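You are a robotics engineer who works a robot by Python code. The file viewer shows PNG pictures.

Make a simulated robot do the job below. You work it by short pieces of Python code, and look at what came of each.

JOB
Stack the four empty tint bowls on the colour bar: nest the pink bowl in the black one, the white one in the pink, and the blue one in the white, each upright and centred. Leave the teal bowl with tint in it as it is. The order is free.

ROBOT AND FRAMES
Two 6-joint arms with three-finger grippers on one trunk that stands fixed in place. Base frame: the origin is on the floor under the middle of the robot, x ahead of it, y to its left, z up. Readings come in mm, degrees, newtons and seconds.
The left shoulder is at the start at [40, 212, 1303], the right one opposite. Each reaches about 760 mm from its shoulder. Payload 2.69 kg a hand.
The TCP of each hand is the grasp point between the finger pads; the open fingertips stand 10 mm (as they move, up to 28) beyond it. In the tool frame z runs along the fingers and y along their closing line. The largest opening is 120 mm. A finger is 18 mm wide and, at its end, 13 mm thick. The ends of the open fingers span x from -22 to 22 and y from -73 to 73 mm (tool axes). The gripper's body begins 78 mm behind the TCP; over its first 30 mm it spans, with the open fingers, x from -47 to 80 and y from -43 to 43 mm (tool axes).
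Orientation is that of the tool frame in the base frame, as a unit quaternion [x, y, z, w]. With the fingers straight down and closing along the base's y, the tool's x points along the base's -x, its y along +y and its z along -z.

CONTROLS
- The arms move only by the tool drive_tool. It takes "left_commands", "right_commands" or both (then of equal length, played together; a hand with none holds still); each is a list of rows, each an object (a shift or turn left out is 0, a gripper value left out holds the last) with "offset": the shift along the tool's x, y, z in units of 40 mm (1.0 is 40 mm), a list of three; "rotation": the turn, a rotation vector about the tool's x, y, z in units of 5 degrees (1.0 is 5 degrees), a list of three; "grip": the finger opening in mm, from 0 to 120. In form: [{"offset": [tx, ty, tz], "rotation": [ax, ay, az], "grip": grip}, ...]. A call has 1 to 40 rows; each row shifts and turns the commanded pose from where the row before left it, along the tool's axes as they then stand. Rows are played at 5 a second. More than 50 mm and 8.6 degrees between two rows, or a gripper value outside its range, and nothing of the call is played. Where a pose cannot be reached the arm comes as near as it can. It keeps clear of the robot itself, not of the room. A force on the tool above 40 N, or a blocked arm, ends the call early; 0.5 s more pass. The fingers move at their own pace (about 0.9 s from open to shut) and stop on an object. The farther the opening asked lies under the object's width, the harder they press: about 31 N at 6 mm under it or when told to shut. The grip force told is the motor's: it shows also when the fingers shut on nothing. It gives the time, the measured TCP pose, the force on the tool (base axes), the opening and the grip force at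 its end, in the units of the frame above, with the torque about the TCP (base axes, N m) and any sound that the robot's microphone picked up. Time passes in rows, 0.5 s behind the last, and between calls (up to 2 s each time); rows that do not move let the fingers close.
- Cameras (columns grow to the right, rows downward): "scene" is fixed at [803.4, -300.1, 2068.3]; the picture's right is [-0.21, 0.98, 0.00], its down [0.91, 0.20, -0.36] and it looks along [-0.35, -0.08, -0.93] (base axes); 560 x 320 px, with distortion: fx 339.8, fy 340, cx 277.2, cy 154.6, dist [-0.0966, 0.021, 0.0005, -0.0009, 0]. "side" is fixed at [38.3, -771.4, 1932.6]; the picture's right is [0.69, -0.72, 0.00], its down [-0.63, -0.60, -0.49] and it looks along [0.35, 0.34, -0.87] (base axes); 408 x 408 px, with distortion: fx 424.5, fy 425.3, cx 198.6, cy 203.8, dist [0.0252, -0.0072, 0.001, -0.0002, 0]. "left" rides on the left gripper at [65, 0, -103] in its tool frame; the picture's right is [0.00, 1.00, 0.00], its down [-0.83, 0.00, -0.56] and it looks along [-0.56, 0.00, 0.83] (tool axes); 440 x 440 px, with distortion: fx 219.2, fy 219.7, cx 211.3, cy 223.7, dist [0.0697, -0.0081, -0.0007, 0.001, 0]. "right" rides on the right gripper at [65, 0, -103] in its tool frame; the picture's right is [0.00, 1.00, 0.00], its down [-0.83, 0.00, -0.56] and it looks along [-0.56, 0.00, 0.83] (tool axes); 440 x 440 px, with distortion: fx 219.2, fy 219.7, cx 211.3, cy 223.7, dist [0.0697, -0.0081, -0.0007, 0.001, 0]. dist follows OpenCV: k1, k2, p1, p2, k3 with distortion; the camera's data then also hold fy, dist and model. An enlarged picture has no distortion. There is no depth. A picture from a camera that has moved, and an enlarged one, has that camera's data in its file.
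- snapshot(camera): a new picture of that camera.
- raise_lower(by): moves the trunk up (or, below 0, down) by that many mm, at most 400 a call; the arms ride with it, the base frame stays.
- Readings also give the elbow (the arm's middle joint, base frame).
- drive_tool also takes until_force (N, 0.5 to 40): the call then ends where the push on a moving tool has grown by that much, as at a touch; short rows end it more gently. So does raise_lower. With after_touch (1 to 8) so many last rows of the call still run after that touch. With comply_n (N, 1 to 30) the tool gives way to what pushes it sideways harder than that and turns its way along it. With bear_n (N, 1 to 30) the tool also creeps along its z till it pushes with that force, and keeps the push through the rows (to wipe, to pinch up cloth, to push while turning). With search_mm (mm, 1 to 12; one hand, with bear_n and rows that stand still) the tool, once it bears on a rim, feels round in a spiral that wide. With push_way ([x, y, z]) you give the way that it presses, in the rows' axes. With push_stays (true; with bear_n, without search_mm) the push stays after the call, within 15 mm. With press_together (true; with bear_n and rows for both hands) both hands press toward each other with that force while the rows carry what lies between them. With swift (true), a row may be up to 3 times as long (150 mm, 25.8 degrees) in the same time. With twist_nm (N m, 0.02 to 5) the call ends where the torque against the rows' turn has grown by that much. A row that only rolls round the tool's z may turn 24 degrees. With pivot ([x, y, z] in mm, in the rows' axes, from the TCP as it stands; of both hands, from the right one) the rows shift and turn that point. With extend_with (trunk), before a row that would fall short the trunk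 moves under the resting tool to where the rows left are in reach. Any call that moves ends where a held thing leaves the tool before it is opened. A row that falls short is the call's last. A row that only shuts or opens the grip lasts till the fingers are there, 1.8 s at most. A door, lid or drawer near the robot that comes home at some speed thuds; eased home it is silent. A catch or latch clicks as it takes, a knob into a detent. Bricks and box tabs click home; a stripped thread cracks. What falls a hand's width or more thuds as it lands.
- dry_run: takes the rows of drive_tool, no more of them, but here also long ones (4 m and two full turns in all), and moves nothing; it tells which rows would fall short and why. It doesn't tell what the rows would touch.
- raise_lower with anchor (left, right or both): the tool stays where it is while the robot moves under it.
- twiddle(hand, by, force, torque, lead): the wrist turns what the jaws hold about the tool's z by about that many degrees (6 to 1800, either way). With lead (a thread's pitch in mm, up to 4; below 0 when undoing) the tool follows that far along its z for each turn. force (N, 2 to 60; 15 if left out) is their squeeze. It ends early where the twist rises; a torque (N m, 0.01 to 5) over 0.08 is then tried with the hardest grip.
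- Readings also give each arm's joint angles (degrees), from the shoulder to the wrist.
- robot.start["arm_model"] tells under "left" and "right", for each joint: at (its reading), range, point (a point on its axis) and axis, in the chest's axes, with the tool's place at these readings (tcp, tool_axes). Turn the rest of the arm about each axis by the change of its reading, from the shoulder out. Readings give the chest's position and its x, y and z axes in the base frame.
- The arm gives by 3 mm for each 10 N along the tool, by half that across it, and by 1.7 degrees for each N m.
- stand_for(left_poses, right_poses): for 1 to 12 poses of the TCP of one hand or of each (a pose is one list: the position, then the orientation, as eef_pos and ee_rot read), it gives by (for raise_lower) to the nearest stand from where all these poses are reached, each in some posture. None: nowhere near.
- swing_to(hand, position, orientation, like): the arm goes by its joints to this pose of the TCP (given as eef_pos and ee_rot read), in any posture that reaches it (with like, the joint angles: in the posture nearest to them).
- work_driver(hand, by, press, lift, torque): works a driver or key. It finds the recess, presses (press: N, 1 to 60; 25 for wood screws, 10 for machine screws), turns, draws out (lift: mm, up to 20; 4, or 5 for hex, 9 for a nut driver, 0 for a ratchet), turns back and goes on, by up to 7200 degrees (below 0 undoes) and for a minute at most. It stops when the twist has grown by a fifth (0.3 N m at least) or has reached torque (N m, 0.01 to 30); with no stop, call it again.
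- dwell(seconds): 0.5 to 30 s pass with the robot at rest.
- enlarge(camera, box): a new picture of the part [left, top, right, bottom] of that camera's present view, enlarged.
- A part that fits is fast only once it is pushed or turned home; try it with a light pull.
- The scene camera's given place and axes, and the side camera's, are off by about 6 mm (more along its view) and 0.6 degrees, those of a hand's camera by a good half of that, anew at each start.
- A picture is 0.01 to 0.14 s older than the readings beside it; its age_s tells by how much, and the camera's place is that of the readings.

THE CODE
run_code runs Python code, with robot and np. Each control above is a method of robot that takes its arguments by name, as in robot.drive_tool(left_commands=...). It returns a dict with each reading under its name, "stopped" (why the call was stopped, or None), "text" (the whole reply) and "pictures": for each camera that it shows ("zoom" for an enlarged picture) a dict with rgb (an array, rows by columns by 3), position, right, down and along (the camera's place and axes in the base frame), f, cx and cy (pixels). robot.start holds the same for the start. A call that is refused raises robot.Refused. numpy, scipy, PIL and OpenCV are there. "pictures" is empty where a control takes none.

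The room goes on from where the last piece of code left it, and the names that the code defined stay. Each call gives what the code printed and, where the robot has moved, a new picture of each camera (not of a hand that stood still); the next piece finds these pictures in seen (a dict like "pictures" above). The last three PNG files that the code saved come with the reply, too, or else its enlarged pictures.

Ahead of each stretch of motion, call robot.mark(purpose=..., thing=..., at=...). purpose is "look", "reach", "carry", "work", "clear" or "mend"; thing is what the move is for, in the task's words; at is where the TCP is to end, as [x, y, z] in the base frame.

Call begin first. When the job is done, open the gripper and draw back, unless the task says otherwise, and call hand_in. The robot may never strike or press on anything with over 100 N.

Request:
begin()

```text
The code runs in /workdir/runs/start0.
clock: 0.0
left_eef_pos: [552.1, 212.6, 1045.4]
left_ee_rot: [0.0, 1.0, 0.0, 0.0]
left_force: [-0.2, -0.3, -0.4]
left_torque: [0.03, 0.02, 0.01]
left_gripper_width: 120.0
left_grasp_force: 0.1
left_joint angles: [65.6, 0.0, 0.0, 45.2, 0.0, -110.8, 0.0]
left_elbow: [316.0, 211.0, 1206.2]
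right_eef_pos: [318.8, -369.4, 1203.1]
right_ee_rot: [-0.001, 1.0, 0.0, 0.0]
right_force: [-0.2, -0.2, -0.1]
right_torque: [-0.01, -0.03, 0.0]
right_gripper_width: 120.3
right_grasp_force: 0.2
right_joint angles: [-8.2, 135.2, 0.0, 113.7, 130.1, -65.6, 18.0]
right_elbow: [96.2, -419.6, 1506.6]
trunk travel left (down, up): [-429.0, 68.0]
chest position: [0.1, -0.0, 1302.6]
chest axes: [[1.0, 0.0004, -0.0002], [-0.0004, 1.0, 0.0001], [0.0002, -0.0001, 1.0]]
at 0 s; pictures: scene, right, left, side
```

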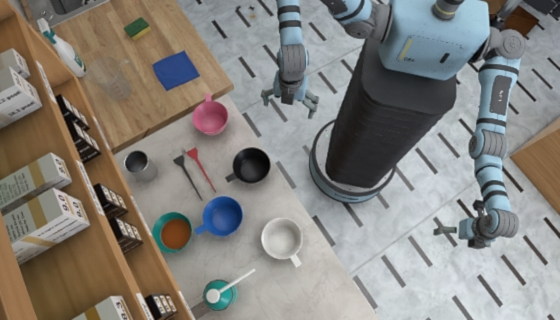

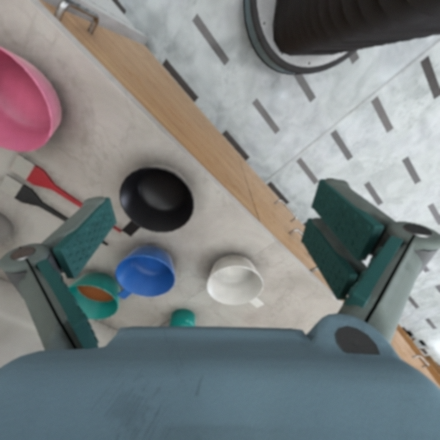

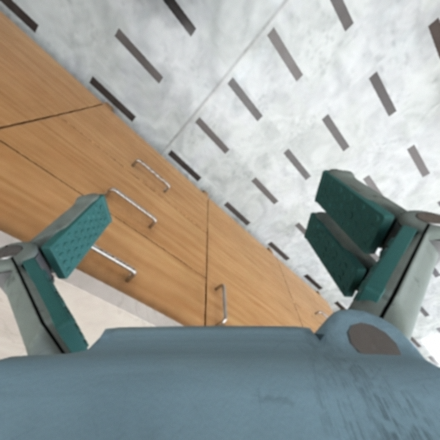

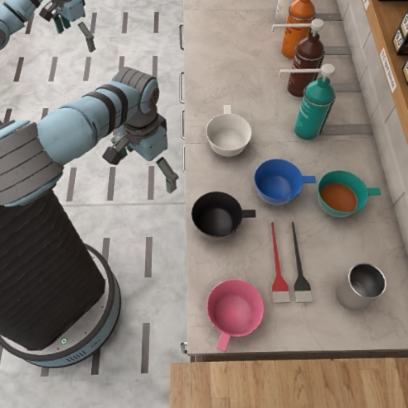

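```python
import numpy as np, cv2
from PIL import Image
S=robot.start
print(S.keys())
for k,p in S['pictures'].items():
    print(k,{a:b for a,b in p.items() if a!='rgb'})
print(S['arm_model'])
z1=robot.enlarge(camera='side',box=[170,170,290,290])
z2=robot.enlarge(camera='side',box=[180,250,300,370])
z3=robot.enlarge(camera='scene',box=[140,80,320,280])
print({a:b for a,b in z1['pictures']['zoom'].items() if a!='rgb'}, z1['pictures']['zoom']['rgb'].shape)
print(z1['text'])
```

```text
dict_keys(['stopped', 'text', 'clock', 'left_eef_pos', 'left_ee_rot', 'left_force', 'left_torque', 'left_gripper_width', 'left_grasp_force', 'left_joint angles', 'left_elbow', 'right_eef_pos', 'right_ee_rot', 'right_force', 'right_torque', 'right_gripper_width', 'right_grasp_force', 'right_joint angles', 'right_elbow', 'trunk travel left (down, up)', 'chest position', 'chest axes', 'pictures', 'arm_model'])
scene {'position': array([ 803.4, -300.1, 2068.3]), 'right': array([-0.2096,  0.9778,  0.    ]), 'down': array([ 0.9119,  0.1955, -0.3609]), 'along': array([-0.3529, -0.0756, -0.9326]), 'f': 339.8, 'cx': 277.2, 'cy': 154.6, 'fy': 340.0, 'dist': array([-0.0966,  0.021 ,  0.0005, -0.0009,  0.    ]), 'model': 'radial', 'age_s': 0.037}
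right {'position': array([ 253.3, -369. , 1304.2]), 'right': array([-6.2e-03,  1.0e+00,  2.0e-04]), 'down': array([0.8313, 0.005 , 0.5556]), 'along': array([ 0.5556,  0.0036, -0.8313]), 'f': 219.2, 'cx': 211.3, 'cy': 223.7, 'fy': 219.7, 'dist': array([ 0.0697, -0.0081, -0.0007,  0.001 ,  0.    ]), 'model': 'radial', 'age_s': 0.042}
left {'position': array([ 485.3,  212. , 1148.9]), 'right': array([2.9e-03, 1.0e+00, 4.0e-04]), 'down': array([ 0.8312, -0.0026,  0.556 ]), 'along': array([ 0.556 , -0.0012, -0.8312]), 'f': 219.2, 'cx': 211.3, 'cy': 223.7, 'fy': 219.7, 'dist': array([ 0.0697, -0.0081, -0.0007,  0.001 ,  0.    ]), 'model': 'radial', 'age_s': 0.022}
side {'position': array([  38.3, -771.4, 1932.6]), 'right': array([ 0.6895, -0.7242,  0.    ]), 'down': array([-0.6328, -0.6025, -0.4864]), 'along': array([ 0.3523,  0.3354, -0.8737]), 'f': 424.5, 'cx': 198.6, 'cy': 203.8, 'fy': 425.3, 'dist': array([ 0.0252, -0.0072,  0.001 , -0.0002,  0.    ]), 'model': 'radial', 'age_s': 0.022}
{'left': {'at': [65.64, 0.01, 0.0, 45.17, 0.01, -110.81, 0.02], 'range': [[-66.0, 170.0], [-23.0, 147.0], [0.0, 0.0], [2.0, 144.0], [-164.0, 164.0], [-115.0, 115.0], [-172.0, 172.0]], 'point': [[39.7, 147.5, 0.1], [39.7, 212.2, 0.1], [119.9, 212.2, -36.2], [318.2, 212.2, -95.5], [399.5, 212.2, -94.2], [551.4, 212.2, -36.5], [551.4, 212.2, -91.5]], 'axis': [[0.0, -1.0, 0.0001], [0.4122, 0.0001, 0.9111], [0.0, 0.0, 0.0], [0.0001, -1.0, 0.0001], [-0.9347, -0.0001, -0.3555], [0.0, -1.0, 0.0002], [-0.0003, 0.0002, 1.0]], 'slides': [False, False, False, False, False, False, False], 'tcp': [551.4, 212.2, -256.9], 'tool_axes': [[-1.0, -0.0003, -0.0003], [-0.0003, 1.0, -0.0002], [0.0003, -0.0002, -1.0]]}, 'right': {'at': [-8.25, 135.24, 0.0, 113.66, 130.07, -65.58, 18.05], 'range': [[-66.0, 170.0],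 [-23.0, 147.0], [0.0, 0.0], [2.0, 144.0], [-164.0, 164.0], [-115.0, 115.0], [-172.0, 172.0]], 'point': [[39.7, -147.2, 0.1], [39.7, -211.9, 0.1], [48.7, -273.8, 61.9], [97.0, -418.3, 202.2], [176.8, -414.6, 186.8], [317.4, -368.7, 119.7], [317.4, -368.7, 64.7]], 'axis': [[0.0, -1.0, 0.0001], [-0.9897, 0.0, 0.1433], [0.0, 0.0, 0.0], [0.1009, 0.7101, 0.6968], [0.8656, 0.2826, -0.4133], [0.3103, -0.9506, 0.0], [0.0002, 0.0001, -1.0]], 'slides': [False, False, False, False, False, False, False], 'tcp': [317.4, -368.7, -100.7], 'tool_axes': [[-1.0, -0.0005, -0.0002], [-0.0005, 1.0, 0.0001], [0.0002, 0.0001, -1.0]]}}
{'position': array([  38.3, -771.4, 1932.6]), 'right': array([ 0.6895, -0.7242,  0.    ]), 'down': array([-0.6328, -0.6025, -0.4864]), 'along': array([ 0.3523,  0.3354, -0.8737]), 'f': 1444.6, 'cx': 97.3, 'cy': 115.2, 'age_s': 0.022} (408, 408, 3)
3.40 times; it has an f, cx and cy of its own
at 0 s; pictures: 002_zoom.png, 003_zoom.png, 004_zoom.png
```

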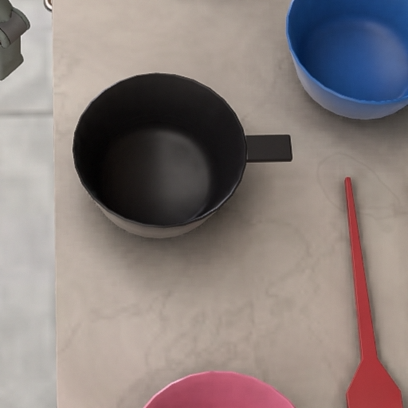

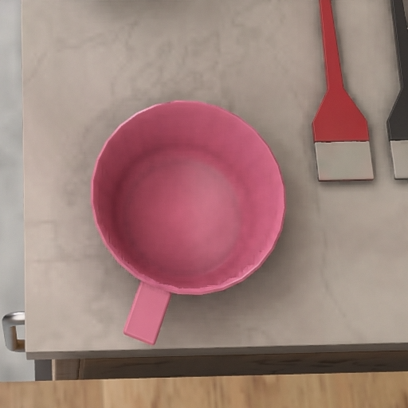

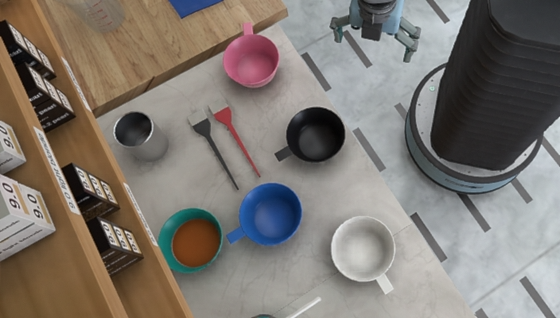

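```python
Z={}
boxes={'side':{'black':(218,216),'pink':(236,312),'white':(229,134),'blue':(280,182)},
       'scene':{'black':(250,166),'pink':(210,116),'white':(282,241),'blue':(221,217)}}
for cam,d in boxes.items():
    for n,(u,v) in d.items():
        if cam=='side': b=[u-42,v-42,u+42,v+42]
        else: b=[u-56,v-32,u+56,v+32]
        Z[cam,n]=robot.enlarge(camera=cam,box=b)['pictures']['zoom']
        print(cam,n,Z[cam,n]['rgb'].shape,Z[cam,n]['f'])
for n,(u,v) in {'black':(157,200),'white':(236,280),'blue':(146,272),'pink':(60,100)}.items():
    r=60 if n=='pink' else 50
    Z['right',n]=robot.enlarge(camera='right',box=[u-r,v-r,u+r,v+r])['pictures']['zoom']
names=['black','pink','white','blue']
for cam in ['side','scene','right']:
    ims=[Z[cam,n]['rgb'] for n in names]
    Image.fromarray(np.vstack([np.hstack(ims[:2]),np.hstack(ims[2:])])).save(f'm_{cam}.png')
```

```text
side black (408, 408, 3) 2063.0
side pink (408, 408, 3) 2064.9
side white (408, 408, 3) 2063.0
side blue (408, 408, 3) 2066.9
scene black (318, 560, 3) 1677.5
scene pink (318, 560, 3) 1661.1
scene white (318, 560, 3) 1649.6
scene blue (318, 560, 3) 1649.6
at 0 s; pictures: m_side.png, m_scene.png, m_right.png
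```

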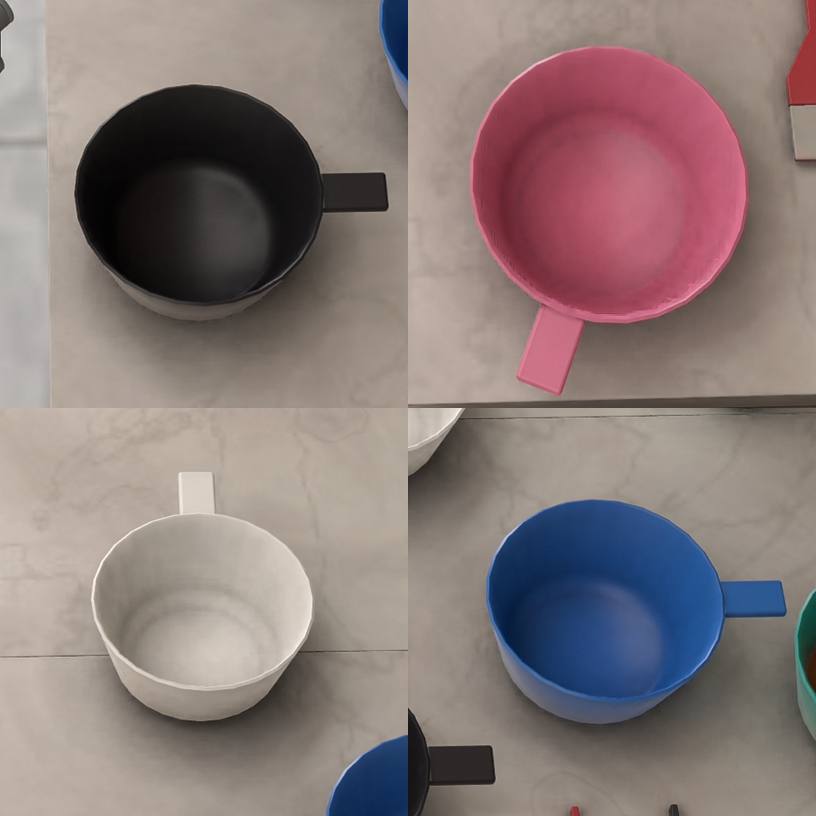

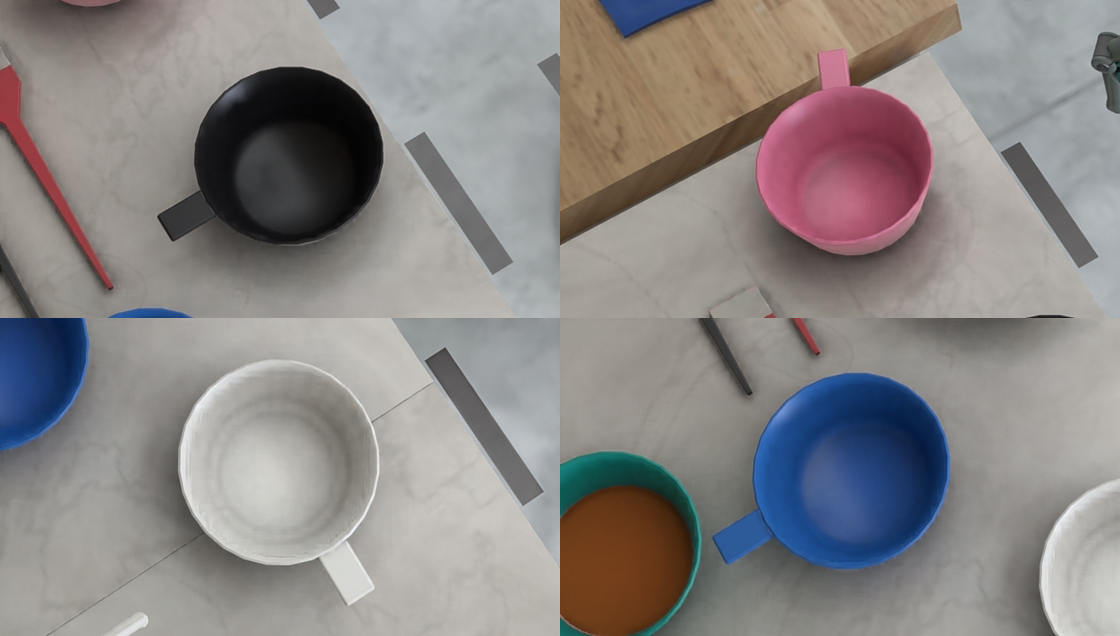

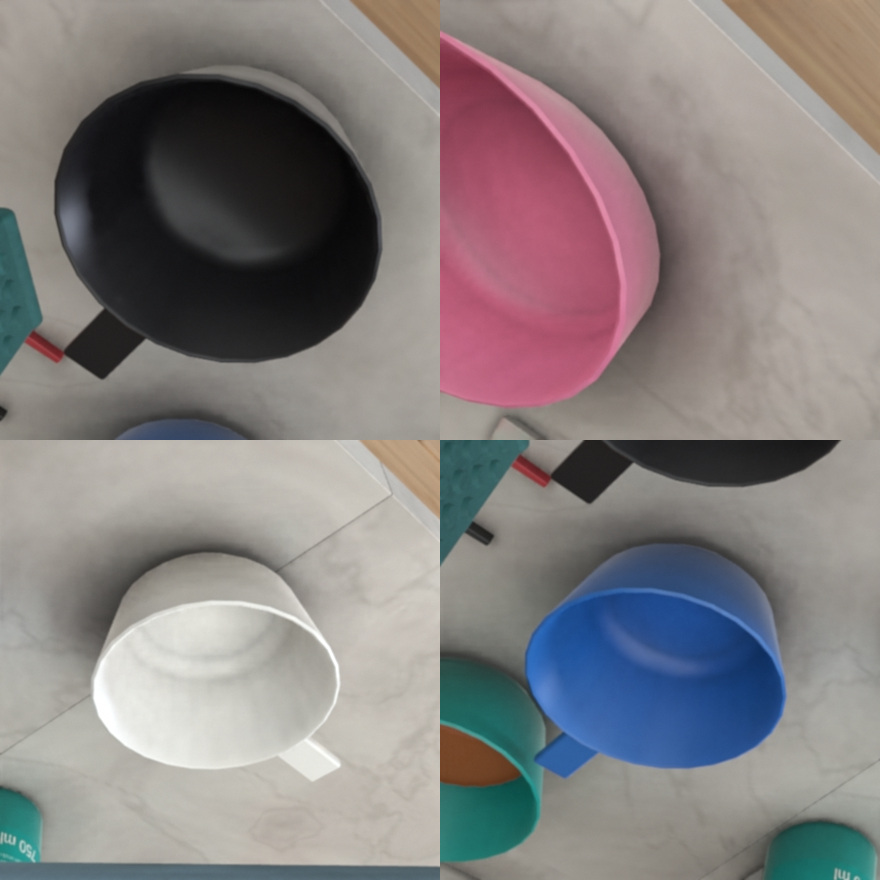

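```python
from scipy.optimize import least_squares
from scipy.ndimage import map_coordinates, gaussian_filter
from scipy.spatial.transform import Rotation as Rot
def proj(p,X):
    X=np.atleast_2d(X)-p['position']
    x=X@p['right']; y=X@p['down']; z=X@p['along']
    x=x/z;y=y/z
    if 'dist' in p and p['dist'] is not None:
        k1,k2,p1,p2,k3=p['dist']; r2=x*x+y*y; k=1+k1*r2+k2*r2**2+k3*r2**3
        x,y=x*k+2*p1*x*y+p2*(r2+2*x*x), y*k+p1*(r2+2*y*y)+2*p2*x*y
    return np.c_[p['f']*x+p['cx'],p.get('fy',p['f'])*y+p['cy']]
def ray(p,uv):
    uv=np.atleast_2d(np.array(uv,float))
    K=np.array([[p['f'],0,p['cx']],[0,p.get('fy',p['f']),p['cy']],[0,0,1]])
    n=cv2.undistortPoints(uv.reshape(-1,1,2),K,np.array(p.get('dist',np.zeros(5)),float)).reshape(-1,2)
    d=n[:,:1]*p['right']+n[:,1:]*p['down']+p['along']
    return d/np.linalg.norm(d,axis=1,keepdims=True)
def onz(p,uv,z):
    d=ray(p,uv); t=(z-p['position'][2])/d[:,2]
    return p['position']+d*t[:,None]
def tri(obs):
    A=np.zeros((3,3));b=np.zeros(3)
    for p,uv in obs:
        d=ray(p,uv)[0];M=np.eye(3)-np.outer(d,d);A+=M;b+=M@p['position']
    X=np.linalg.solve(A,b)
    return X,[round(float(np.linalg.norm(np.cross(X-p['position'],ray(p,uv)[0]))),1) for p,uv in obs]
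off={'side':{'black':(0,0),'pink':(408,0),'white':(0,408),'blue':(408,408)},
 'scene':{'black':(0,0),'pink':(560,0),'white':(0,318),'blue':(560,318)},
 'right':{'black':(0,0),'pink':(440,0),'white':(0,440),'blue':(440,440)}}
pts={('side','black'):[(75,193),(196,85),(324,192),(200,306),(110,120),(288,120)],
('side','pink'):[(471,185),(605,46),(748,185),(612,323)],
('side','white'):[(92,600),(200,514),(314,603),(203,690)],
('side','blue'):[(486,592),(598,499),(724,602),(612,700)],
('scene','black'):[(194,160),(290,67),(384,152),(288,245)],
('scene','pink'):[(756,172),(850,86),(933,158),(838,243)],
('scene','white'):[(178,462),(278,360),(380,460),(280,566)],
('scene','blue'):[(753,475),(855,373),(951,465),(848,570)],
('right','black'):[(55,205),(195,75),(382,240),(240,362)],
('right','white'):[(91,688),(218,601),(340,682),(213,769)],
('right','blue'):[(526,668),(635,588),(786,693),(678,768)],
('right','pink'):[(443,33),(545,105),(610,215),(626,300),(590,385),(520,407),(443,393)]}
P={k:np.array(v,float)-off[k[0]][k[1]] for k,v in pts.items()}
def fit(n,cams,x0):
    def r(x):
        out=[]
        for c in cams:
            X=onz(Z[c,n],P[c,n],x[2]); out+=list(np.linalg.norm(X[:,:2]-x[:2],axis=1)-x[3])
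        return out
    s=least_squares(r,x0); return s.x.round(1),np.std(s.fun).round(2)
for n in names:
    X=onz(Z['side',n],P['side',n].mean(0),950)[0]
    for cams in (['side','scene'],['side','right'],['scene','right'],['side','scene','right']):
        print(n,cams,*fit(n,cams,[*X,60]))
H={'black':{'side':[(385,173),(388,210)],'scene':[(172,241),(157,216)],'right':[(102,379),(64,355)]},
'pink':{'side':[(516,378),(561,394)],'scene':[(846,49),(818,51)]},
'white':{'side':[(179,473),(213,472)],'scene':[(375,589),(348,605)],'right':[(341,766),(312,782)]},
'blue':{'side':[(782,581),(787,615)],'scene':[(728,564),(712,538)],'right':[(566,778),(535,762)]}}
for n in names:
    for i in range(2):
        print(n,tri([(Z[c,n],np.array(v[i])-off[c][n]) for c,v in H[n].items()]))
```

```text
black ['side', 'scene'] [ 440.3 -460.6  970.8   65.8] 4.17
black ['side', 'right'] [ 435.4 -457.9  973.3   64.3] 2.44
black ['scene', 'right'] [ 440.6 -466.   958.    65.6] 2.07
black ['side', 'scene', 'right'] [ 439.5 -460.4  967.4   65.5] 4.22
pink ['side', 'scene'] [ 291.9 -653.2  972.6   65.3] 3.82
pink ['side', 'right'] [ 290.3 -647.7  965.1   65. ] 0.89
pink ['scene', 'right'] [ 288.9 -659.4  955.4   68. ] 2.86
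pink ['side', 'scene', 'right'] [ 290.2 -652.   964.1   66.3] 3.81
white ['side', 'scene'] [ 659.4 -308.8  972.9   65.6] 5.02
white ['side', 'right'] [ 657.2 -305.6  964.2   65.5] 5.82
white ['scene', 'right'] [ 661.2 -313.3  957.4   66.2] 1.17
white ['side', 'scene', 'right'] [ 659.7 -308.5  962.7   66. ] 5.86
blue ['side', 'scene'] [ 631.  -510.9  973.3   65.6] 4.73
blue ['side', 'right'] [ 626.8 -506.9  965.7   64.9] 4.64
blue ['scene', 'right'] [ 632.4 -517.2  955.9   66.2] 2.06
blue ['side', 'scene', 'right'] [ 630.8 -511.1  962.5   65.8] 5.57
black (array([ 516.80137898, -524.54305832,  963.03082969]), [6.9, 7.3, 4.2])
black (array([ 502.07928594, -539.04844041,  963.16987237]), [6.0, 7.4, 3.0])
pink (array([ 196.0053144 , -681.07818841,  969.13679406]), [4.9, 4.9])
pink (array([ 204.1368076, -700.4048745,  972.3998691]), [4.7, 4.7])
white (array([ 724.50617674, -232.83933205,  962.08855607]), [10.4, 6.4, 5.7])
white (array([ 738.00764611, -247.98372042,  963.33925653]), [10.2, 6.2, 5.8])
blue (array([ 708.08010067, -575.03068198,  961.64003373]), [7.8, 7.2, 5.2])
blue (array([ 693.82311385, -589.79081209,  961.03186541]), [7.3, 7.9, 4.1])
at 0 s; pictures: none, as the robot has not moved
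```

```python
def circ(c,r,n=180,th=None):
    th=np.linspace(0,2*np.pi,n,endpoint=False) if th is None else th
    return np.c_[c[0]+r*np.cos(th),c[1]+r*np.sin(th),np.full(len(th),c[2])]
def adj(p,d):
    R=Rot.from_rotvec(np.radians(d[3:6])).as_matrix(); q=dict(p)
    q['position']=p['position']+d[:3]
    for k in ('right','down','along'): q[k]=R@p[k]
    return q
cams=['side','scene','right']
extra=[{'scene':('white',(432,382)),'right':('white',(392,493))}]
def unpack(x):
    D={c:x[6*i:6*i+6] for i,c in enumerate(cams)}
    C={n:np.r_[x[18+2*i:20+2*i],x[26]] for i,n in enumerate(names)}
    return D,C,x[27]
def res(x):
    D,C,r=unpack(x); out=[]
    for (c,n),uv in P.items():
        X=onz(adj(Z[c,n],D[c]),uv,C[n][2]); out+=list((np.linalg.norm(X[:,:2]-C[n][:2],axis=1)-r)/0.6)
    for n in names:
        for i in range(2):
            obs=[(adj(Z[c,n],D[c]),np.array(v[i])-off[c][n]) for c,v in H[n].items()]
            X,_=tri(obs)
            for p,uv in obs: out+=list((proj(p,X)[0]-uv)/2.0)
    for c in cams:
        s=(3.5,0.35) if c=='right' else (6,0.6)
        out+=list(D[c][:3]/s[0]*1.5)+list(D[c][3:]/s[1]*1.5)
    return np.array(out)
x0=np.r_[np.zeros(18),440,-460,290,-652,660,-309,631,-511,963,65.5]
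s=least_squares(res,x0); D,C,RR=unpack(s.x)
print({k:v.round(2) for k,v in D.items()},C,RR,np.std(s.fun))
print(np.sqrt(np.diag(np.linalg.inv(s.jac.T@s.jac)))[18:].round(1))
for n in names:
    Xs=[tri([(adj(Z[c,n],D[c]),np.array(v[i])-off[c][n]) for c,v in H[n].items()]) for i in range(2)]
    m=(Xs[0][0]+Xs[1][0])/2-C[n]
    print(n,Xs,np.hypot(*m[:2]),np.degrees(np.arctan2(m[1],m[0])))
print('counter',tri([(adj(Z[c,n],D[c]),np.array(uv)-off[c][n]) for c,(n,uv) in extra[0].items()]))
a=robot.enlarge(camera='right',box=[199,243,273,317])['pictures']['zoom']
b=robot.enlarge(camera='right',box=[109,235,183,309])['pictures']['zoom']
c_=robot.enlarge(camera='side',box=[195,100,263,168])['pictures']['zoom']
for i,p in enumerate((a,b,c_)):
    Image.fromarray(p['rgb']).resize((p['rgb'].shape[1]*2,p['rgb'].shape[0]*2),Image.BICUBIC).save(f'e{i}.png')
```

```text
{'side': array([ 0.03, -2.93, -0.95, -0.36,  0.21, -0.42]), 'scene': array([ 1.74,  0.35, -2.68,  0.25, -0.1 ,  0.  ]), 'right': array([-0.6 ,  0.88,  1.24, -0.06,  0.18,  0.1 ])} {'black': array([ 442.77358467, -463.99077373,  952.33200928]), 'pink': array([ 291.05575765, -657.36568191,  952.33200928]), 'white': array([ 664.8382259 , -309.67699744,  952.33200928]), 'blue': array([ 635.4725975 , -514.64512229,  952.33200928])} 66.35108554182172 0.5961738684398521
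[2.2 2.3 2.2 2.5 2.6 2.5 2.5 2.5 3.4 0.3]
black [(array([ 520.73286627, -528.16162722,  949.91634165]), [0.3, 0.2, 0.5]), (array([ 505.75220488, -542.89795776,  950.08188659]), [1.1, 0.0, 1.1])] 100.41764907836045 -45.43173078151581
pink [(array([ 193.64715108, -685.45743281,  948.09573612]), [0.0, 0.0]), (array([ 201.81987615, -705.15936435,  951.31227697]), [0.2, 0.2])] 100.74071162604122 -157.87445149921018
white [(array([ 730.51729863, -232.586967  ,  950.41803786]), [0.1, 0.2, 0.2]), (array([ 744.11871479, -247.9643678 ,  951.7013072 ]), [0.4, 0.2, 0.3])] 100.3487082008321 43.75702576155412
blue [(array([ 713.44506581, -579.25888756,  949.96495697]), [0.7, 0.6, 0.3]), (array([ 699.00389851, -594.20147861,  949.36875029]), [1.2, 0.2, 1.4])] 101.00537200590301 -45.534757642593455
counter (array([ 579.86335787, -214.26794041,  888.07259499]), [1.0, 1.0])
at 0 s; pictures: e0.png, e1.png, e2.png
```

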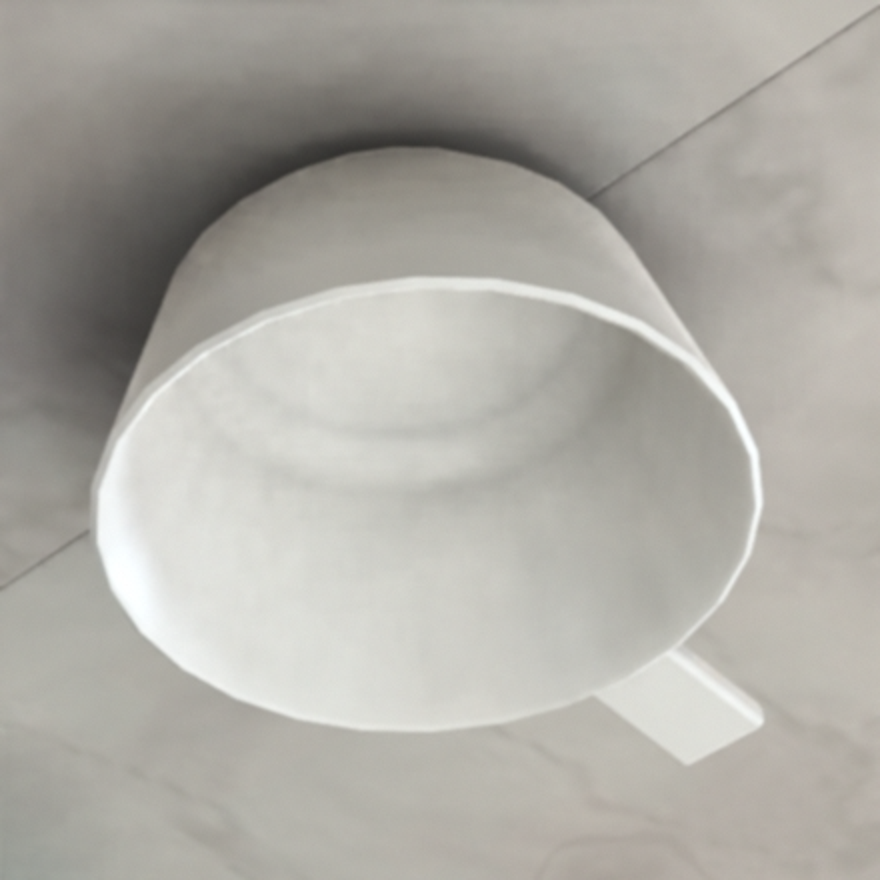

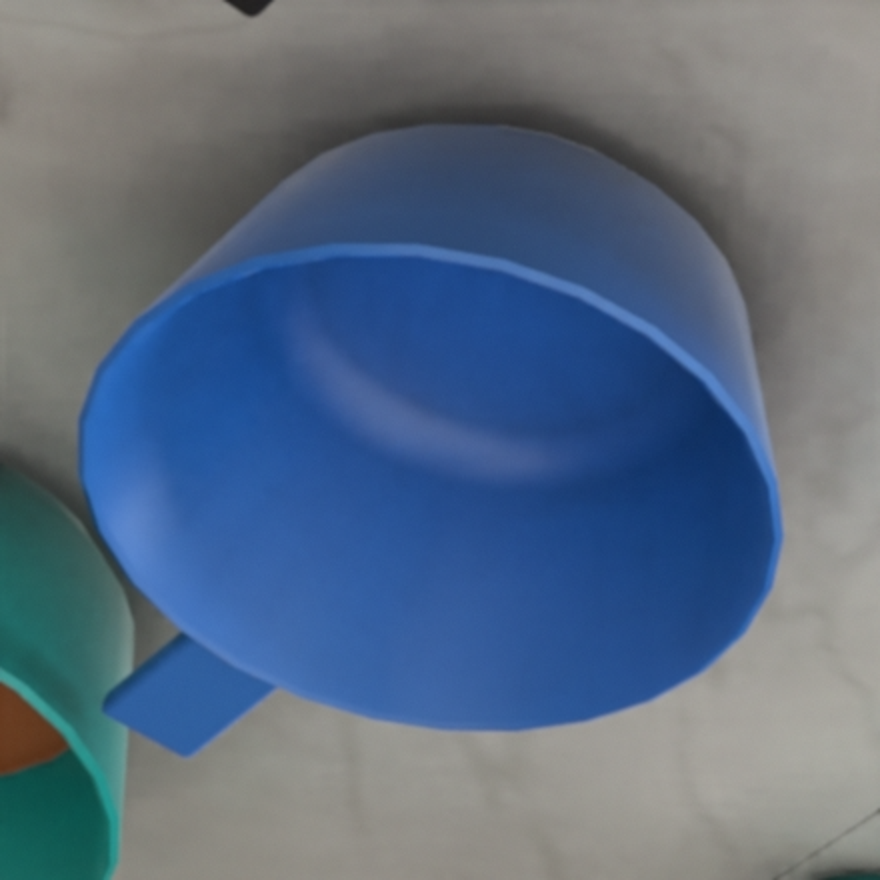

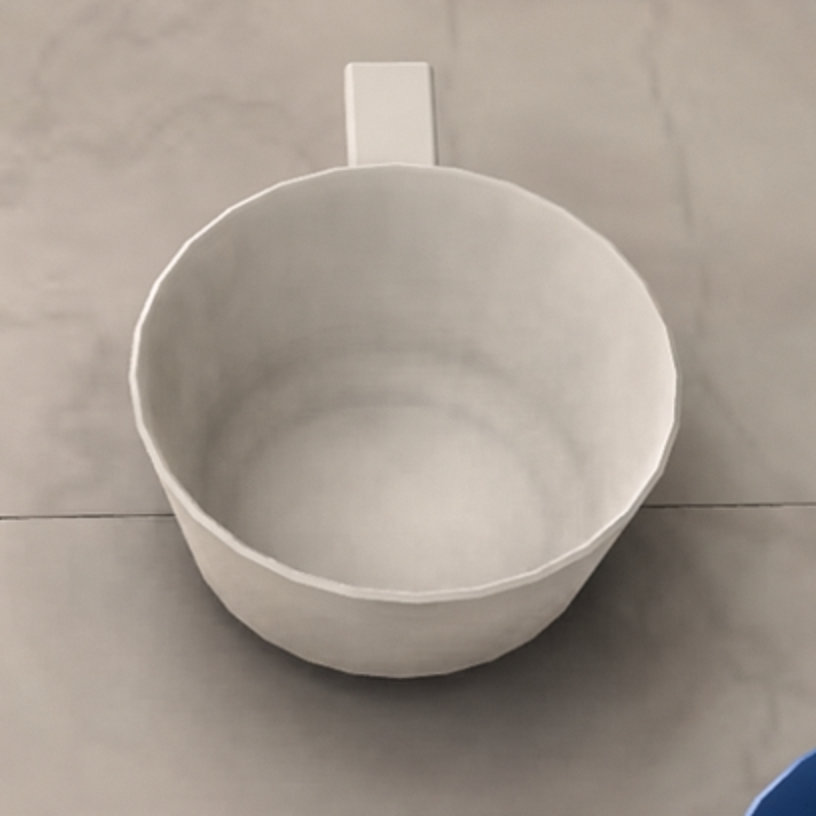

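```python
sil=[(adj(a,D['right']),'white',[(120,420),(140,360),(160,305),(176,270),(205,233),(243,199),(292,172),(350,153),(410,146),(480,152),(545,174),(598,207),(633,250),(665,300),(695,352)],
 [(90,510),(113,435),(195,350),(320,292),(430,277),(575,292),(695,355),(757,455),(755,535),(672,645),(545,712),(415,732),(290,717),(170,660),(103,565)]),
(adj(b,D['right']),'blue',[(185,282),(230,232),(280,183),(325,152),(372,133),(430,124),(510,125),(585,148),(655,187),(722,250),(745,305),(755,365),(768,445)],
 [(79,430),(100,366),(195,288),(340,244),(420,243),(585,287),(715,372),(778,490),(780,570),(718,670),(590,722),(480,731),(375,719),(235,668),(130,577)]),
(adj(c_,D['side']),'white',[(165,495),(190,550),(205,583),(235,618),(272,645),(315,664),(365,675),(415,678),(465,670),(515,650),(563,610),(590,575),(620,535)],
 [(129,375),(150,290),(228,207),(335,167),(400,162),(515,182),(612,240),(672,335),(678,425),(635,510),(530,579),(420,603),(300,585),(185,515)])]
zs=np.arange(0,70,4)
for p,n,uv,rim in sil:
    f2=lambda u:(np.array(u,float)+.5)/2-.5
    X=onz(p,f2(rim),C[n][2]); s=least_squares(lambda x:np.linalg.norm(X[:,:2]-x[:2],axis=1)-x[2],[*C[n][:2],66])
    print(n,s.x.round(1),np.std(s.fun).round(2))
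    print([(int(d),round(float(np.linalg.norm(onz(p,f2(uv),C[n][2]-d)[:,:2]-s.x[:2],axis=1).min()),1)) for d in zs])
AM=S['arm_model']['right']
def fk(q,chest=np.array([0,0,1302.6]),AM=AM):
    R=np.eye(3);t=np.zeros(3);pts=[]
    for i in range(7):
        ax=np.array(AM['axis'][i]);p=np.array(AM['point'][i])
        pts.append(R@p+t+chest)
        if np.linalg.norm(ax)<.5: continue
        Ri=Rot.from_rotvec(ax/np.linalg.norm(ax)*np.radians(q[i]-AM['at'][i])).as_matrix()
        t=R@(p-Ri@p)+t; R=R@Ri
    return R@np.array(AM['tcp'])+t+chest, R@np.array(AM['tool_axes']).T, np.array(pts)
for e in (2,10,20,30,45,60):
    q=np.array(AM['at']);q[3]=e;_,_,pt=fk(q);print(e,np.linalg.norm(pt[5]-pt[1]))
g=robot.enlarge(camera='right',box=[250,150,440,340]); g2=robot.enlarge(camera='side',box=[90,90,200,200]); g3=robot.enlarge(camera='scene',box=[415,195,527,259])
```

```text
white [ 664.5 -309.8   66.5] 0.4
[(0, 66.9), (4, 65.3), (8, 63.7), (12, 62.2), (16, 61.0), (20, 60.1), (24, 59.5), (28, 58.7), (32, 57.5), (36, 56.6), (40, 56.0), (44, 54.6), (48, 53.4), (52, 51.6), (56, 48.6), (60, 45.2), (64, 41.6), (68, 38.1)]
blue [ 635.5 -514.7   66.7] 0.55
[(0, 67.0), (4, 65.1), (8, 63.5), (12, 62.1), (16, 61.1), (20, 60.2), (24, 59.7), (28, 58.5), (32, 57.0), (36, 55.8), (40, 54.8), (44, 54.2), (48, 52.9), (52, 50.9), (56, 47.7), (60, 44.3), (64, 40.8), (68, 37.3)]
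white [ 665.  -308.9   67. ] 0.4
[(0, 68.3), (4, 66.6), (8, 65.1), (12, 63.6), (16, 62.3), (20, 61.1), (24, 60.1), (28, 59.1), (32, 58.3), (36, 57.0), (40, 55.6), (44, 54.3), (48, 53.2), (52, 51.8), (56, 49.0), (60, 46.2), (64, 43.3), (68, 40.5)]
2 532.9761133196648
10 534.9192644533894
20 533.720896899409
30 528.5024405201506
45 513.235305974736
60 489.2927859343519
at 0 s; pictures: 020_zoom.png, 021_zoom.png, 022_zoom.png
```

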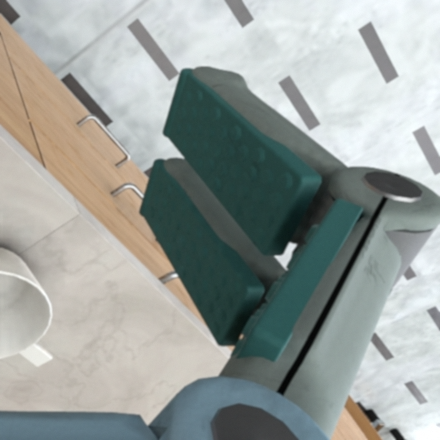

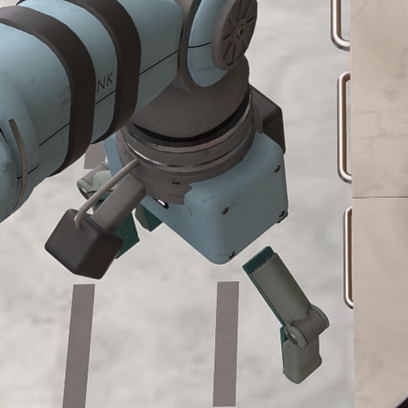

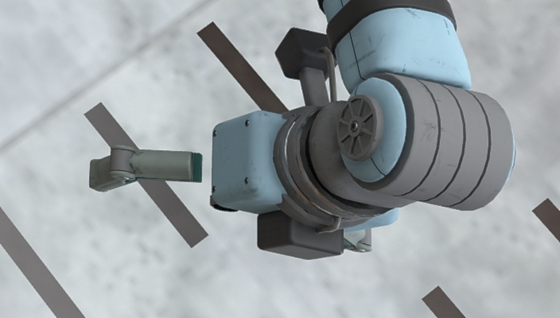

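```python
def toolR(phi,lean):
    p=np.radians(phi);l=np.radians(lean)
    o=np.array([np.cos(p),np.sin(p),0]);up=np.array([0,0,1.])
    z=-o*np.sin(l)-up*np.cos(l); y=o*np.cos(l)-up*np.sin(l); return np.c_[np.cross(y,z),y,z]
TIP=28.
def grasp(c,phi,lean=15.7,depth=12):
    R=toolR(phi,lean);p=np.radians(phi)
    rim=np.array(c)+65.3*np.array([np.cos(p),np.sin(p),0])
    return rim+R[:,2]*(depth-TIP),R
lo=np.array(AM['range'])[:,0];hi=np.array(AM['range'])[:,1];idx=[0,1,3,4,5,6]
def ik(p,R,q0,cz=1302.6):
    def r(x):
        q=np.zeros(7);q[idx]=x;t,Rr,_=fk(q,np.array([0,0,cz]))
        return np.r_[t-p,300*Rot.from_matrix(Rr@R.T).as_rotvec()]
    s=least_squares(r,np.clip(np.array(q0,float)[idx],lo[idx]+.1,hi[idx]-.1),bounds=(lo[idx],hi[idx]))
    q=np.zeros(7);q[idx]=s.x;return q.round(1),round(float(np.linalg.norm(s.fun)),1)
qd=[60,30,0,60,20,-90,0];qu=AM['at']
for cz in (1302,1240,1200,1150,1100):
    print('cz',cz)
    for n,phi,lean in (('pink',119.6,15.7),('pink',89.6,15.7),('pink',59.6,15.7),('black',142,15.7),('black',157,15.7),('white',171.3,15.7),('blue',157,21)):
        p,R=grasp(C[n],phi,lean)
        print(' ',n,phi,*ik(p,R,qd,cz),'|+90',*ik(p+[0,0,90],R,qd,cz),'|up',*ik(p,R,qu,cz))
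sp=adj(S['pictures']['side'],D['side']);sc=adj(S['pictures']['scene'],D['scene'])
print('nozzle',tri([(sp,(280,72)),(sc,(254,270))]),'pump',tri([(sp,(328,69)),(sc,(212,295))]))
print('teal',tri([(sp,(342,192)),(sc,(172,232))]),'wood corner',tri([(sp,(170,363)),(sc,(234,84))]))
```

```text
cz 1302
  pink 119.6 [-31.   90.    0.   85.5  76.8 -54.5 -25.7] 35.1 |+90 [ -7.8  90.    0.   83.2  78.6 -79.8 -33.8] 59.7 |up [-31.   90.    0.   85.5  76.8 -54.5 -25.7] 35.1
  pink 89.6 [ -7.2  74.2   0.   88.1  58.6 -82.2   0.7] 0.0 |+90 [ -7.2  90.    0.   90.9  74.2 -84.6   3.1] 10.3 |up [ -7.2  74.2   0.   88.1  58.6 -82.2   0.7] 0.0
  pink 59.6 [  24.9   53.8    0.    66.5   32.2 -102.7    8.2] 0.0 |+90 [  31.5   60.1    0.    73.6   36.5 -115.     8.3] 4.7 |up [  24.9   53.8    0.    66.5   32.2 -102.7    8.2] 0.0
  black 142 [  13.2   42.5    0.   105.7   34.1 -103.9  -44.4] 0.0 |+90 [  22.5   50.6    0.   112.    46.1 -115.   -38.8] 6.9 |up [-57.4 137.5   0.  105.7  71.3 -21.8  14.3] 0.0
  black 157 [  7.6  51.8   0.  105.4  45.4 -93.9 -56.1] 0.0 |+90 [  17.8   59.8    0.   111.    56.6 -105.4  -50.7] 0.0 |up [-54.2 128.2   0.  105.4  72.5 -21.5 -10.5] 0.0
  white 171.3 [ 57.5   9.2   0.   41.1   4.5 -83.2 -88.3] 0.0 |+90 [ 63.1   9.7   0.   51.1   4.2 -98.8 -88.1] 0.0 |up [-64.8 147.    0.   82.6  27.6  13.   38.6] 137.3
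  blue 157 [ 65.7  27.4   0.   16.8  12.3 -64.2 -93.6] 0.0 |+90 [ 65.1  29.5   0.   39.2  12.7 -85.8 -90.5] 0.0 |up [-66.  145.7   0.   70.9 151.2 -16.8 -75.9] 68.9
cz 1240
  pink 119.6 [-15.3  90.    0.   83.8  78.6 -72.  -31.6] 55.3 |+90 [  8.9  90.    0.   82.8  77.1 -95.9 -37.8] 59.3 |up [-15.3  90.    0.   83.8  78.6 -72.  -31.6] 55.3
  pink 89.6 [-13.3  90.    0.   91.   73.8 -78.3   5. ] 6.3 |+90 [  6.6  90.    0.   90.8  74.4 -97.9  -0.6] 10.5 |up [-13.3  90.    0.   91.   73.8 -78.3   5. ] 6.3
  pink 59.6 [  29.4   58.1    0.    72.    35.  -112.1    8.5] 0.0 |+90 [  61.1   51.8    0.    47.1    8.4 -115.   -13. ] 45.9 |up [-51.  121.9   0.   72.  117.2 -55.   22. ] 0.0
  black 142 [  20.4   46.9    0.   110.3   40.9 -113.6  -41.1] 0.0 |+90 [  26.7   60.6    0.   115.    59.5 -115.   -33.3] 26.3 |up [-43.  133.1   0.  110.3  85.8 -31.6  -3. ] 0.0
  black 157 [  13.7   58.     0.   110.    53.4 -101.4  -51.8] 0.0 |+90 [  28.7   61.6    0.   111.5   62.1 -115.   -49.7] 3.2 |up [-37.6 122.    0.  110.   85.1 -35.2 -26.7] 0.0
  white 171.3 [ 60.7   9.6   0.   49.4   4.4 -94.7 -88.1] 0.0 |+90 [  70.2    9.7    0.    51.2    3.4 -105.9  -88.6] 0.0 |up [-53.4 147.    0.   90.8 164.  -11.5 -98.1] 130.5
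  blue 157 [ 63.1  29.1   0.   36.4  13.2 -81.2 -90.6] 0.0 |+90 [ 72.4  29.6   0.   40.1  10.  -93.4 -91.4] 0.0 |up [-66.  147.    0.   60.8 162.1 -27.4 -86.1] 33.3
cz 1200
  pink 119.6 [ -4.6  90.    0.   83.   78.4 -83.1 -34.7] 60.8 |+90 [  19.3   90.     0.    83.2   75.6 -105.1  -39.8] 51.6 |up [ -4.6  90.    0.   83.   78.4 -83.1 -34.7] 60.8
  pink 89.6 [ -4.5  90.    0.   90.8  74.3 -87.3   2.4] 11.3 |+90 [  15.4   90.     0.    91.    74.  -105.6   -2.9] 4.4 |up [ -4.5  90.    0.   90.8  74.3 -87.3   2.4] 11.3
  pink 59.6 [  30.7   62.1    0.    75.2   39.2 -115.     9.3] 10.8 |+90 [  79.4   48.3    0.    33.    -7.9 -115.   -20.2] 50.4 |up [-42.  120.5   0.   73.5 113.6 -62.6  22.2] 0.0
  black 142 [  23.2   52.6    0.   112.7   48.9 -115.   -37.6] 10.9 |+90 [  30.2   66.2    0.   116.1   66.8 -115.   -30.9] 38.8 |up [-34.4 131.6   0.  111.6  93.3 -38.  -10.9] 0.0
  black 157 [  19.8   60.2    0.   111.3   57.7 -107.3  -50.4] 0.0 |+90 [  32.2   66.8    0.   112.2   69.  -115.   -47.9] 16.7 |up [-28.  119.8   0.  111.3  90.8 -43.6 -32.9] 0.0
  white 171.3 [  64.3    9.7    0.    51.5    4.1 -100.4  -88.2] 0.0 |+90 [  75.9    9.5    0.    48.6    2.5 -109.   -89.1] 0.0 |up [-49.1 147.    0.   89.9 164.  -16.5 -97.8] 126.5
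  blue 157 [ 66.2  29.6   0.   39.9  12.3 -87.5 -90.5] 0.0 |+90 [ 79.   29.2   0.   37.    7.1 -96.2 -92.7] 0.0 |up [-65.  147.    0.   55.  164.  -34.5 -88.8] 21.9
cz 1150
  pink 119.6 [  8.9  90.    0.   82.8  77.1 -95.9 -37.8] 59.3 |+90 [  31.3   90.     0.    84.6   73.6 -114.9  -41.8] 34.4 |up [  8.9  90.    0.   82.8  77.1 -95.9 -37.8] 59.3
  pink 89.6 [  6.6  90.    0.   90.8  74.4 -97.9  -0.6] 10.5 |+90 [  94.3   50.8    0.    27.1  -14.6 -115.   -56.5] 89.1 |up [  6.6  90.    0.   90.8  74.4 -97.9  -0.6] 10.5
  pink 59.6 [  61.1   51.8    0.    47.1    8.4 -115.   -13. ] 45.9 |+90 [  95.6   45.9    0.    22.2  -20.9 -115.   -23.8] 46.8 |up [-33.3 120.8   0.   73.2 112.3 -71.1  20.6] 0.0
  black 142 [  26.7   60.6    0.   115.    59.5 -115.   -33.3] 26.3 |+90 [  35.1   72.1    0.   116.4   74.6 -115.   -29.4] 56.5 |up [-25.1 131.9   0.  111.5 102.2 -45.2 -19.2] 0.0
  black 157 [  28.7   61.6    0.   111.5   62.1 -115.   -49.7] 3.2 |+90 [  36.9   72.5    0.   112.5   76.4 -115.   -46.6] 35.7 |up [-18.2 120.1   0.  111.1  98.3 -51.7 -38.9] 0.0
  white 171.3 [  70.2    9.7    0.    51.2    3.4 -105.9  -88.6] 0.0 |+90 [  84.7    9.2    0.    41.5    1.  -110.6  -89.8] 0.0 |up [-43.8 147.    0.   88.5 164.  -23.  -97.4] 125.2
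  blue 157 [ 72.4  29.6   0.   40.1  10.  -93.4 -91.4] 0.0 |+90 [ 90.5  28.    0.   26.4   1.6 -95.9 -94.6] 0.0 |up [-60.4 147.    0.   51.5 164.  -42.5 -90. ] 19.4
cz 1100
  pink 119.6 [  21.8   90.     0.    83.4   75.2 -107.2  -40.2] 48.8 |+90 [  33.3   96.4    0.    85.7   79.7 -115.   -41.5] 11.9 |up [  21.8   90.     0.    83.4   75.2 -107.2  -40.2] 48.8
  pink 89.6 [  17.5   90.     0.    91.    73.9 -107.5   -3.4] 2.1 |+90 [ 112.    47.3    0.    15.9  -28.8 -115.   -58.3] 78.3 |up [  17.5   90.     0.    91.    73.9 -107.5   -3.4] 2.1
  pink 59.6 [  82.9   47.8    0.    30.5  -10.8 -115.   -21.2] 50.3 |+90 [ 116.4   43.2    0.     2.   -34.7 -109.4  -21.6] 34.6 |up [-27.6 123.    0.   70.7 113.8 -78.2  17.4] 0.0
  black 142 [  31.2   67.4    0.   116.2   68.5 -115.   -30.5] 42.1 |+90 [  40.    77.     0.   116.1   80.8 -115.   -29.1] 77.2 |up [-17.8 134.2   0.  109.2 111.4 -51.3 -26.8] 0.0
  black 157 [  33.1   68.     0.   112.3   70.6 -115.   -47.6] 20.3 |+90 [  41.6   77.4    0.   112.1   82.4 -115.   -46.3] 57.8 |up [-11.4 123.7   0.  108.9 107.  -57.1 -44.8] 0.0
  white 171.3 [  77.5    9.5    0.    47.6    2.2 -109.5  -89.2] 0.0 |+90 [  97.2    8.6    0.    25.5   -1.1 -107.   -90.5] 0.0 |up [-38.7 147.    0.   86.7 164.  -29.4 -97. ] 127.7
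  blue 157 [ 80.9  29.    0.   35.6   6.2 -96.6 -93. ] 0.0 |+90 [103.5  26.8   0.   12.   -4.5 -92.3 -95.4] 7.0 |up [-55.7 147.    0.   48.5 163.4 -49.6 -90.7] 22.7
nozzle (array([ 784.61924386, -363.46768969, 1132.13957998]), [0.9, 0.9]) pump (array([ 867.75606528, -452.47773892, 1142.2057535 ]), [0.2, 0.2])
teal (array([ 722.12584238, -663.65098369,  949.1978663 ]), [1.3, 1.3]) wood corner (array([ 104.19130673, -624.18385373,  895.59071614]), [0.9, 0.9])
at 0 s; pictures: none, as the robot has not moved
```

```python
for phi in (74.6,89.6):
    p,R=grasp(C['pink'],phi)
    for back in (0,40,70,90):
        print(phi,back,*ik(p-R[:,2]*back,R,qd), *ik(p+[0,0,back],R,qd))
p,R=grasp(C['pink'],74.6); q1,_=ik(p-R[:,2]*70,R,qd)
for t in np.linspace(0,1,9):
    t_,R_,pt=fk(np.array(AM['at'])*(1-t)+q1*t); print(t_.round(),R_[:,2].round(2),pt[3].round())
for ph2 in (127.1,142.1,157.1):
    print(ph2)
    for t in np.linspace(0,1,6):
        c=C['pink']*(1-t)+C['black']*t+[0,0,85]
        print(*ik(*grasp(c,74.6*(1-t)+ph2*t),qd))
for ph2 in (157.1,172.1):
    print(ph2,*ik(*grasp(C['black']+[0,0,110],ph2),qd))
fz=robot.enlarge(camera='right',box=[40,175,130,265])['pictures']['zoom']
fz2=robot.enlarge(camera='right',box=[280,165,400,285])['pictures']['zoom']
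```

```text
74.6 0 [ 11.   61.4   0.   79.1  44.3 -97.    4.1] 0.0 [ 11.   61.4   0.   79.1  44.3 -97.    4.1] 0.0
74.6 40 [  12.7   64.9    0.    84.7   48.1 -102.8    7.3] 0.0 [  12.4   66.1    0.    82.7   48.9 -101.4    5.8] 0.0
74.6 70 [  15.4   66.6    0.    87.9   50.  -107.7    8.9] 0.0 [  14.7   68.9    0.    84.4   51.6 -104.9    6.2] 0.0
74.6 90 [  18.1   67.1    0.    89.6   50.7 -111.3    9.5] 0.0 [  17.1   70.2    0.    85.2   52.7 -107.7    6. ] 0.0
89.6 0 [ -7.1  74.    0.   88.1  58.4 -82.2   0.7] 0.0 [ -7.1  74.    0.   88.1  58.4 -82.2   0.7] 0.0
89.6 40 [-18.4  90.    0.   93.7  72.4 -73.6   9.2] 1.5 [-18.1  90.    0.   91.1  73.2 -73.1   6.5] 1.3
89.6 70 [-12.3  90.    0.   95.7  73.  -80.8   9.2] 7.9 [-11.7  90.    0.   90.9  73.9 -80.    4.5] 7.6
89.6 90 [ -8.   90.    0.   97.   73.5 -85.5   9.3] 10.7 [ -7.3  90.    0.   90.9  74.2 -84.5   3.2] 10.2
[ 317. -369. 1202.] [ 0.  0. -1.] [  97. -418. 1505.]
[ 324. -410. 1199.] [ 0.05 -0.04 -1.  ] [  83. -447. 1475.]
[ 328. -450. 1190.] [ 0.09 -0.09 -0.99] [  73. -471. 1440.]
[ 330. -488. 1176.] [ 0.11 -0.13 -0.98] [  66. -488. 1401.]
[ 330. -522. 1156.] [ 0.12 -0.18 -0.98] [  64. -500. 1360.]
[ 327. -548. 1131.] [ 0.1  -0.22 -0.97] [  66. -505. 1318.]
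[ 323. -567. 1101.] [ 0.06 -0.24 -0.97] [  72. -503. 1276.]
[ 319. -575. 1069.] [ 0.   -0.26 -0.97] [  83. -495. 1236.]
[ 314. -572. 1035.] [-0.07 -0.26 -0.96] [  97. -481. 1198.]
127.1
[  16.4   69.9    0.    85.    52.5 -107.     6.1] 0.0
[  17.4   66.     0.    94.    50.6 -110.6    3.1] 0.0
[  19.9   60.2    0.   100.6   46.7 -115.    -2.8] 0.9
[  19.7   56.8    0.   106.1   45.8 -115.    -8.7] 11.1
[  20.6   52.2    0.   109.4   43.5 -115.   -17. ] 21.1
[  22.5   46.3    0.   110.3   39.7 -115.   -27.6] 29.8
142.1
[  16.4   69.9    0.    85.    52.5 -107.     6.1] 0.0
[  14.1   69.     0.    95.6   54.1 -107.4    2.7] 0.0
[  14.9   65.4    0.   103.2   52.6 -109.6   -4.5] 0.0
[  17.3   60.2    0.   108.2   49.8 -112.5  -14.5] 0.0
[  20.2   54.4    0.   110.9   46.6 -115.   -26.6] 0.4
[  22.2   49.7    0.   111.6   44.9 -115.   -39.5] 4.9
157.1
[  16.4   69.9    0.    85.    52.5 -107.     6.1] 0.0
[  10.1   72.7    0.    97.2   58.  -103.4    2.4] 0.0
[   7.8   73.1    0.   105.5   59.7 -100.9   -5.6] 0.0
[   8.6   70.7    0.   110.5   59.3 -100.4  -17.5] 0.0
[  11.8   66.     0.   112.2   58.  -101.8  -32.9] 0.0
[  16.8   59.6    0.   110.9   56.1 -104.4  -50.9] 0.0
157.1 [  21.1   60.5    0.   111.4   58.4 -108.5  -50.4] 0.0
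172.1 [ 14.   71.4   0.  107.6  69.7 -94.6 -65.8] 0.0
at 0 s; pictures: 023_zoom.png, 024_zoom.png
```

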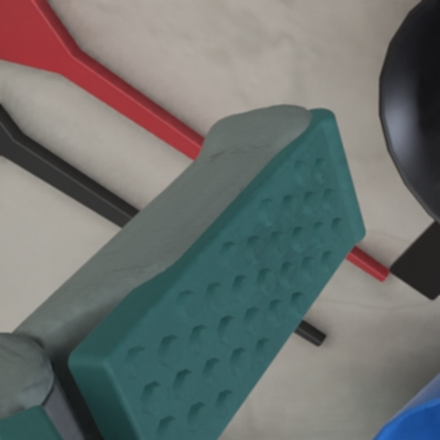

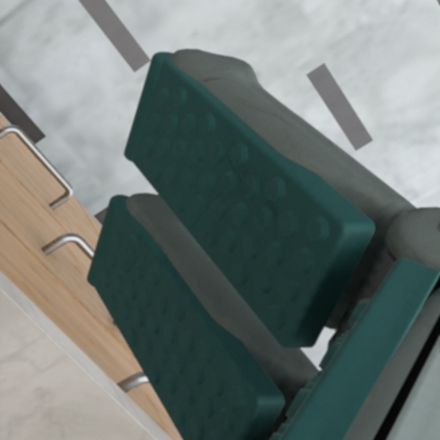

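```python
def pose(r): return np.array(r['right_eef_pos'],float),Rot.from_quat(r['right_ee_rot']).as_matrix()
def show(r):
    print({k:r[k] for k in r if k.startswith('right') or k in('stopped','clock','chest position')}); print(r['text'][:300] if r['stopped'] else '', [l for l in r['text'].split('\n') if 'sound' in l or 'short' in l or 'heard' in l])
p,R=grasp(C['pink'],74.6); pre=p-R[:,2]*80; q1,_=ik(pre,R,qd)
robot.mark(purpose='reach',thing='pink bowl',at=p.round(1).tolist())
last=robot.swing_to(hand='right',position=pre.tolist(),orientation=Rot.from_matrix(R).as_quat().tolist(),like=q1.tolist())
print(pre,q1);print(last['text'])
```

```text
[ 315.29509408 -569.36532597 1044.75041694] [  16.7   66.9    0.    88.8   50.5 -109.4    9.2]
clock: 2.1
left_eef_pos: [552.5, 212.4, 1045.1]
left_ee_rot: [0.0, 1.0, 0.0, 0.0]
left_force: [0.1, 0.1, 0.5]
left_torque: [0.02, 0.0, 0.01]
left_gripper_width: 120.0
left_grasp_force: 0.0
left_joint angles: [65.7, 0.0, 0.0, 45.0, 0.0, -110.7, 0.0]
left_elbow: [316.0, 211.0, 1206.2]
right_eef_pos: [316.1, -570.4, 1044.5]
right_ee_rot: [0.131, 0.982, -0.134, -0.018]
right_force: [0.5, -0.3, 0.7]
right_torque: [-0.03, 0.02, 0.02]
right_gripper_width: 120.3
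right_grasp_force: 0.1
right_joint angles: [16.5, 67.2, 0.0, 88.9, 50.9, -109.2, 9.3]
right_elbow: [102.1, -480.0, 1200.9]
trunk travel left (down, up): [-429.0, 68.0]
chest position: [0.3, -0.1, 1302.7]
chest axes: [[1.0, 0.0001, -0.0004], [-0.0001, 1.0, 0.0002], [0.0004, -0.0002, 1.0]]
at 2 s; pictures: scene, right, side
```

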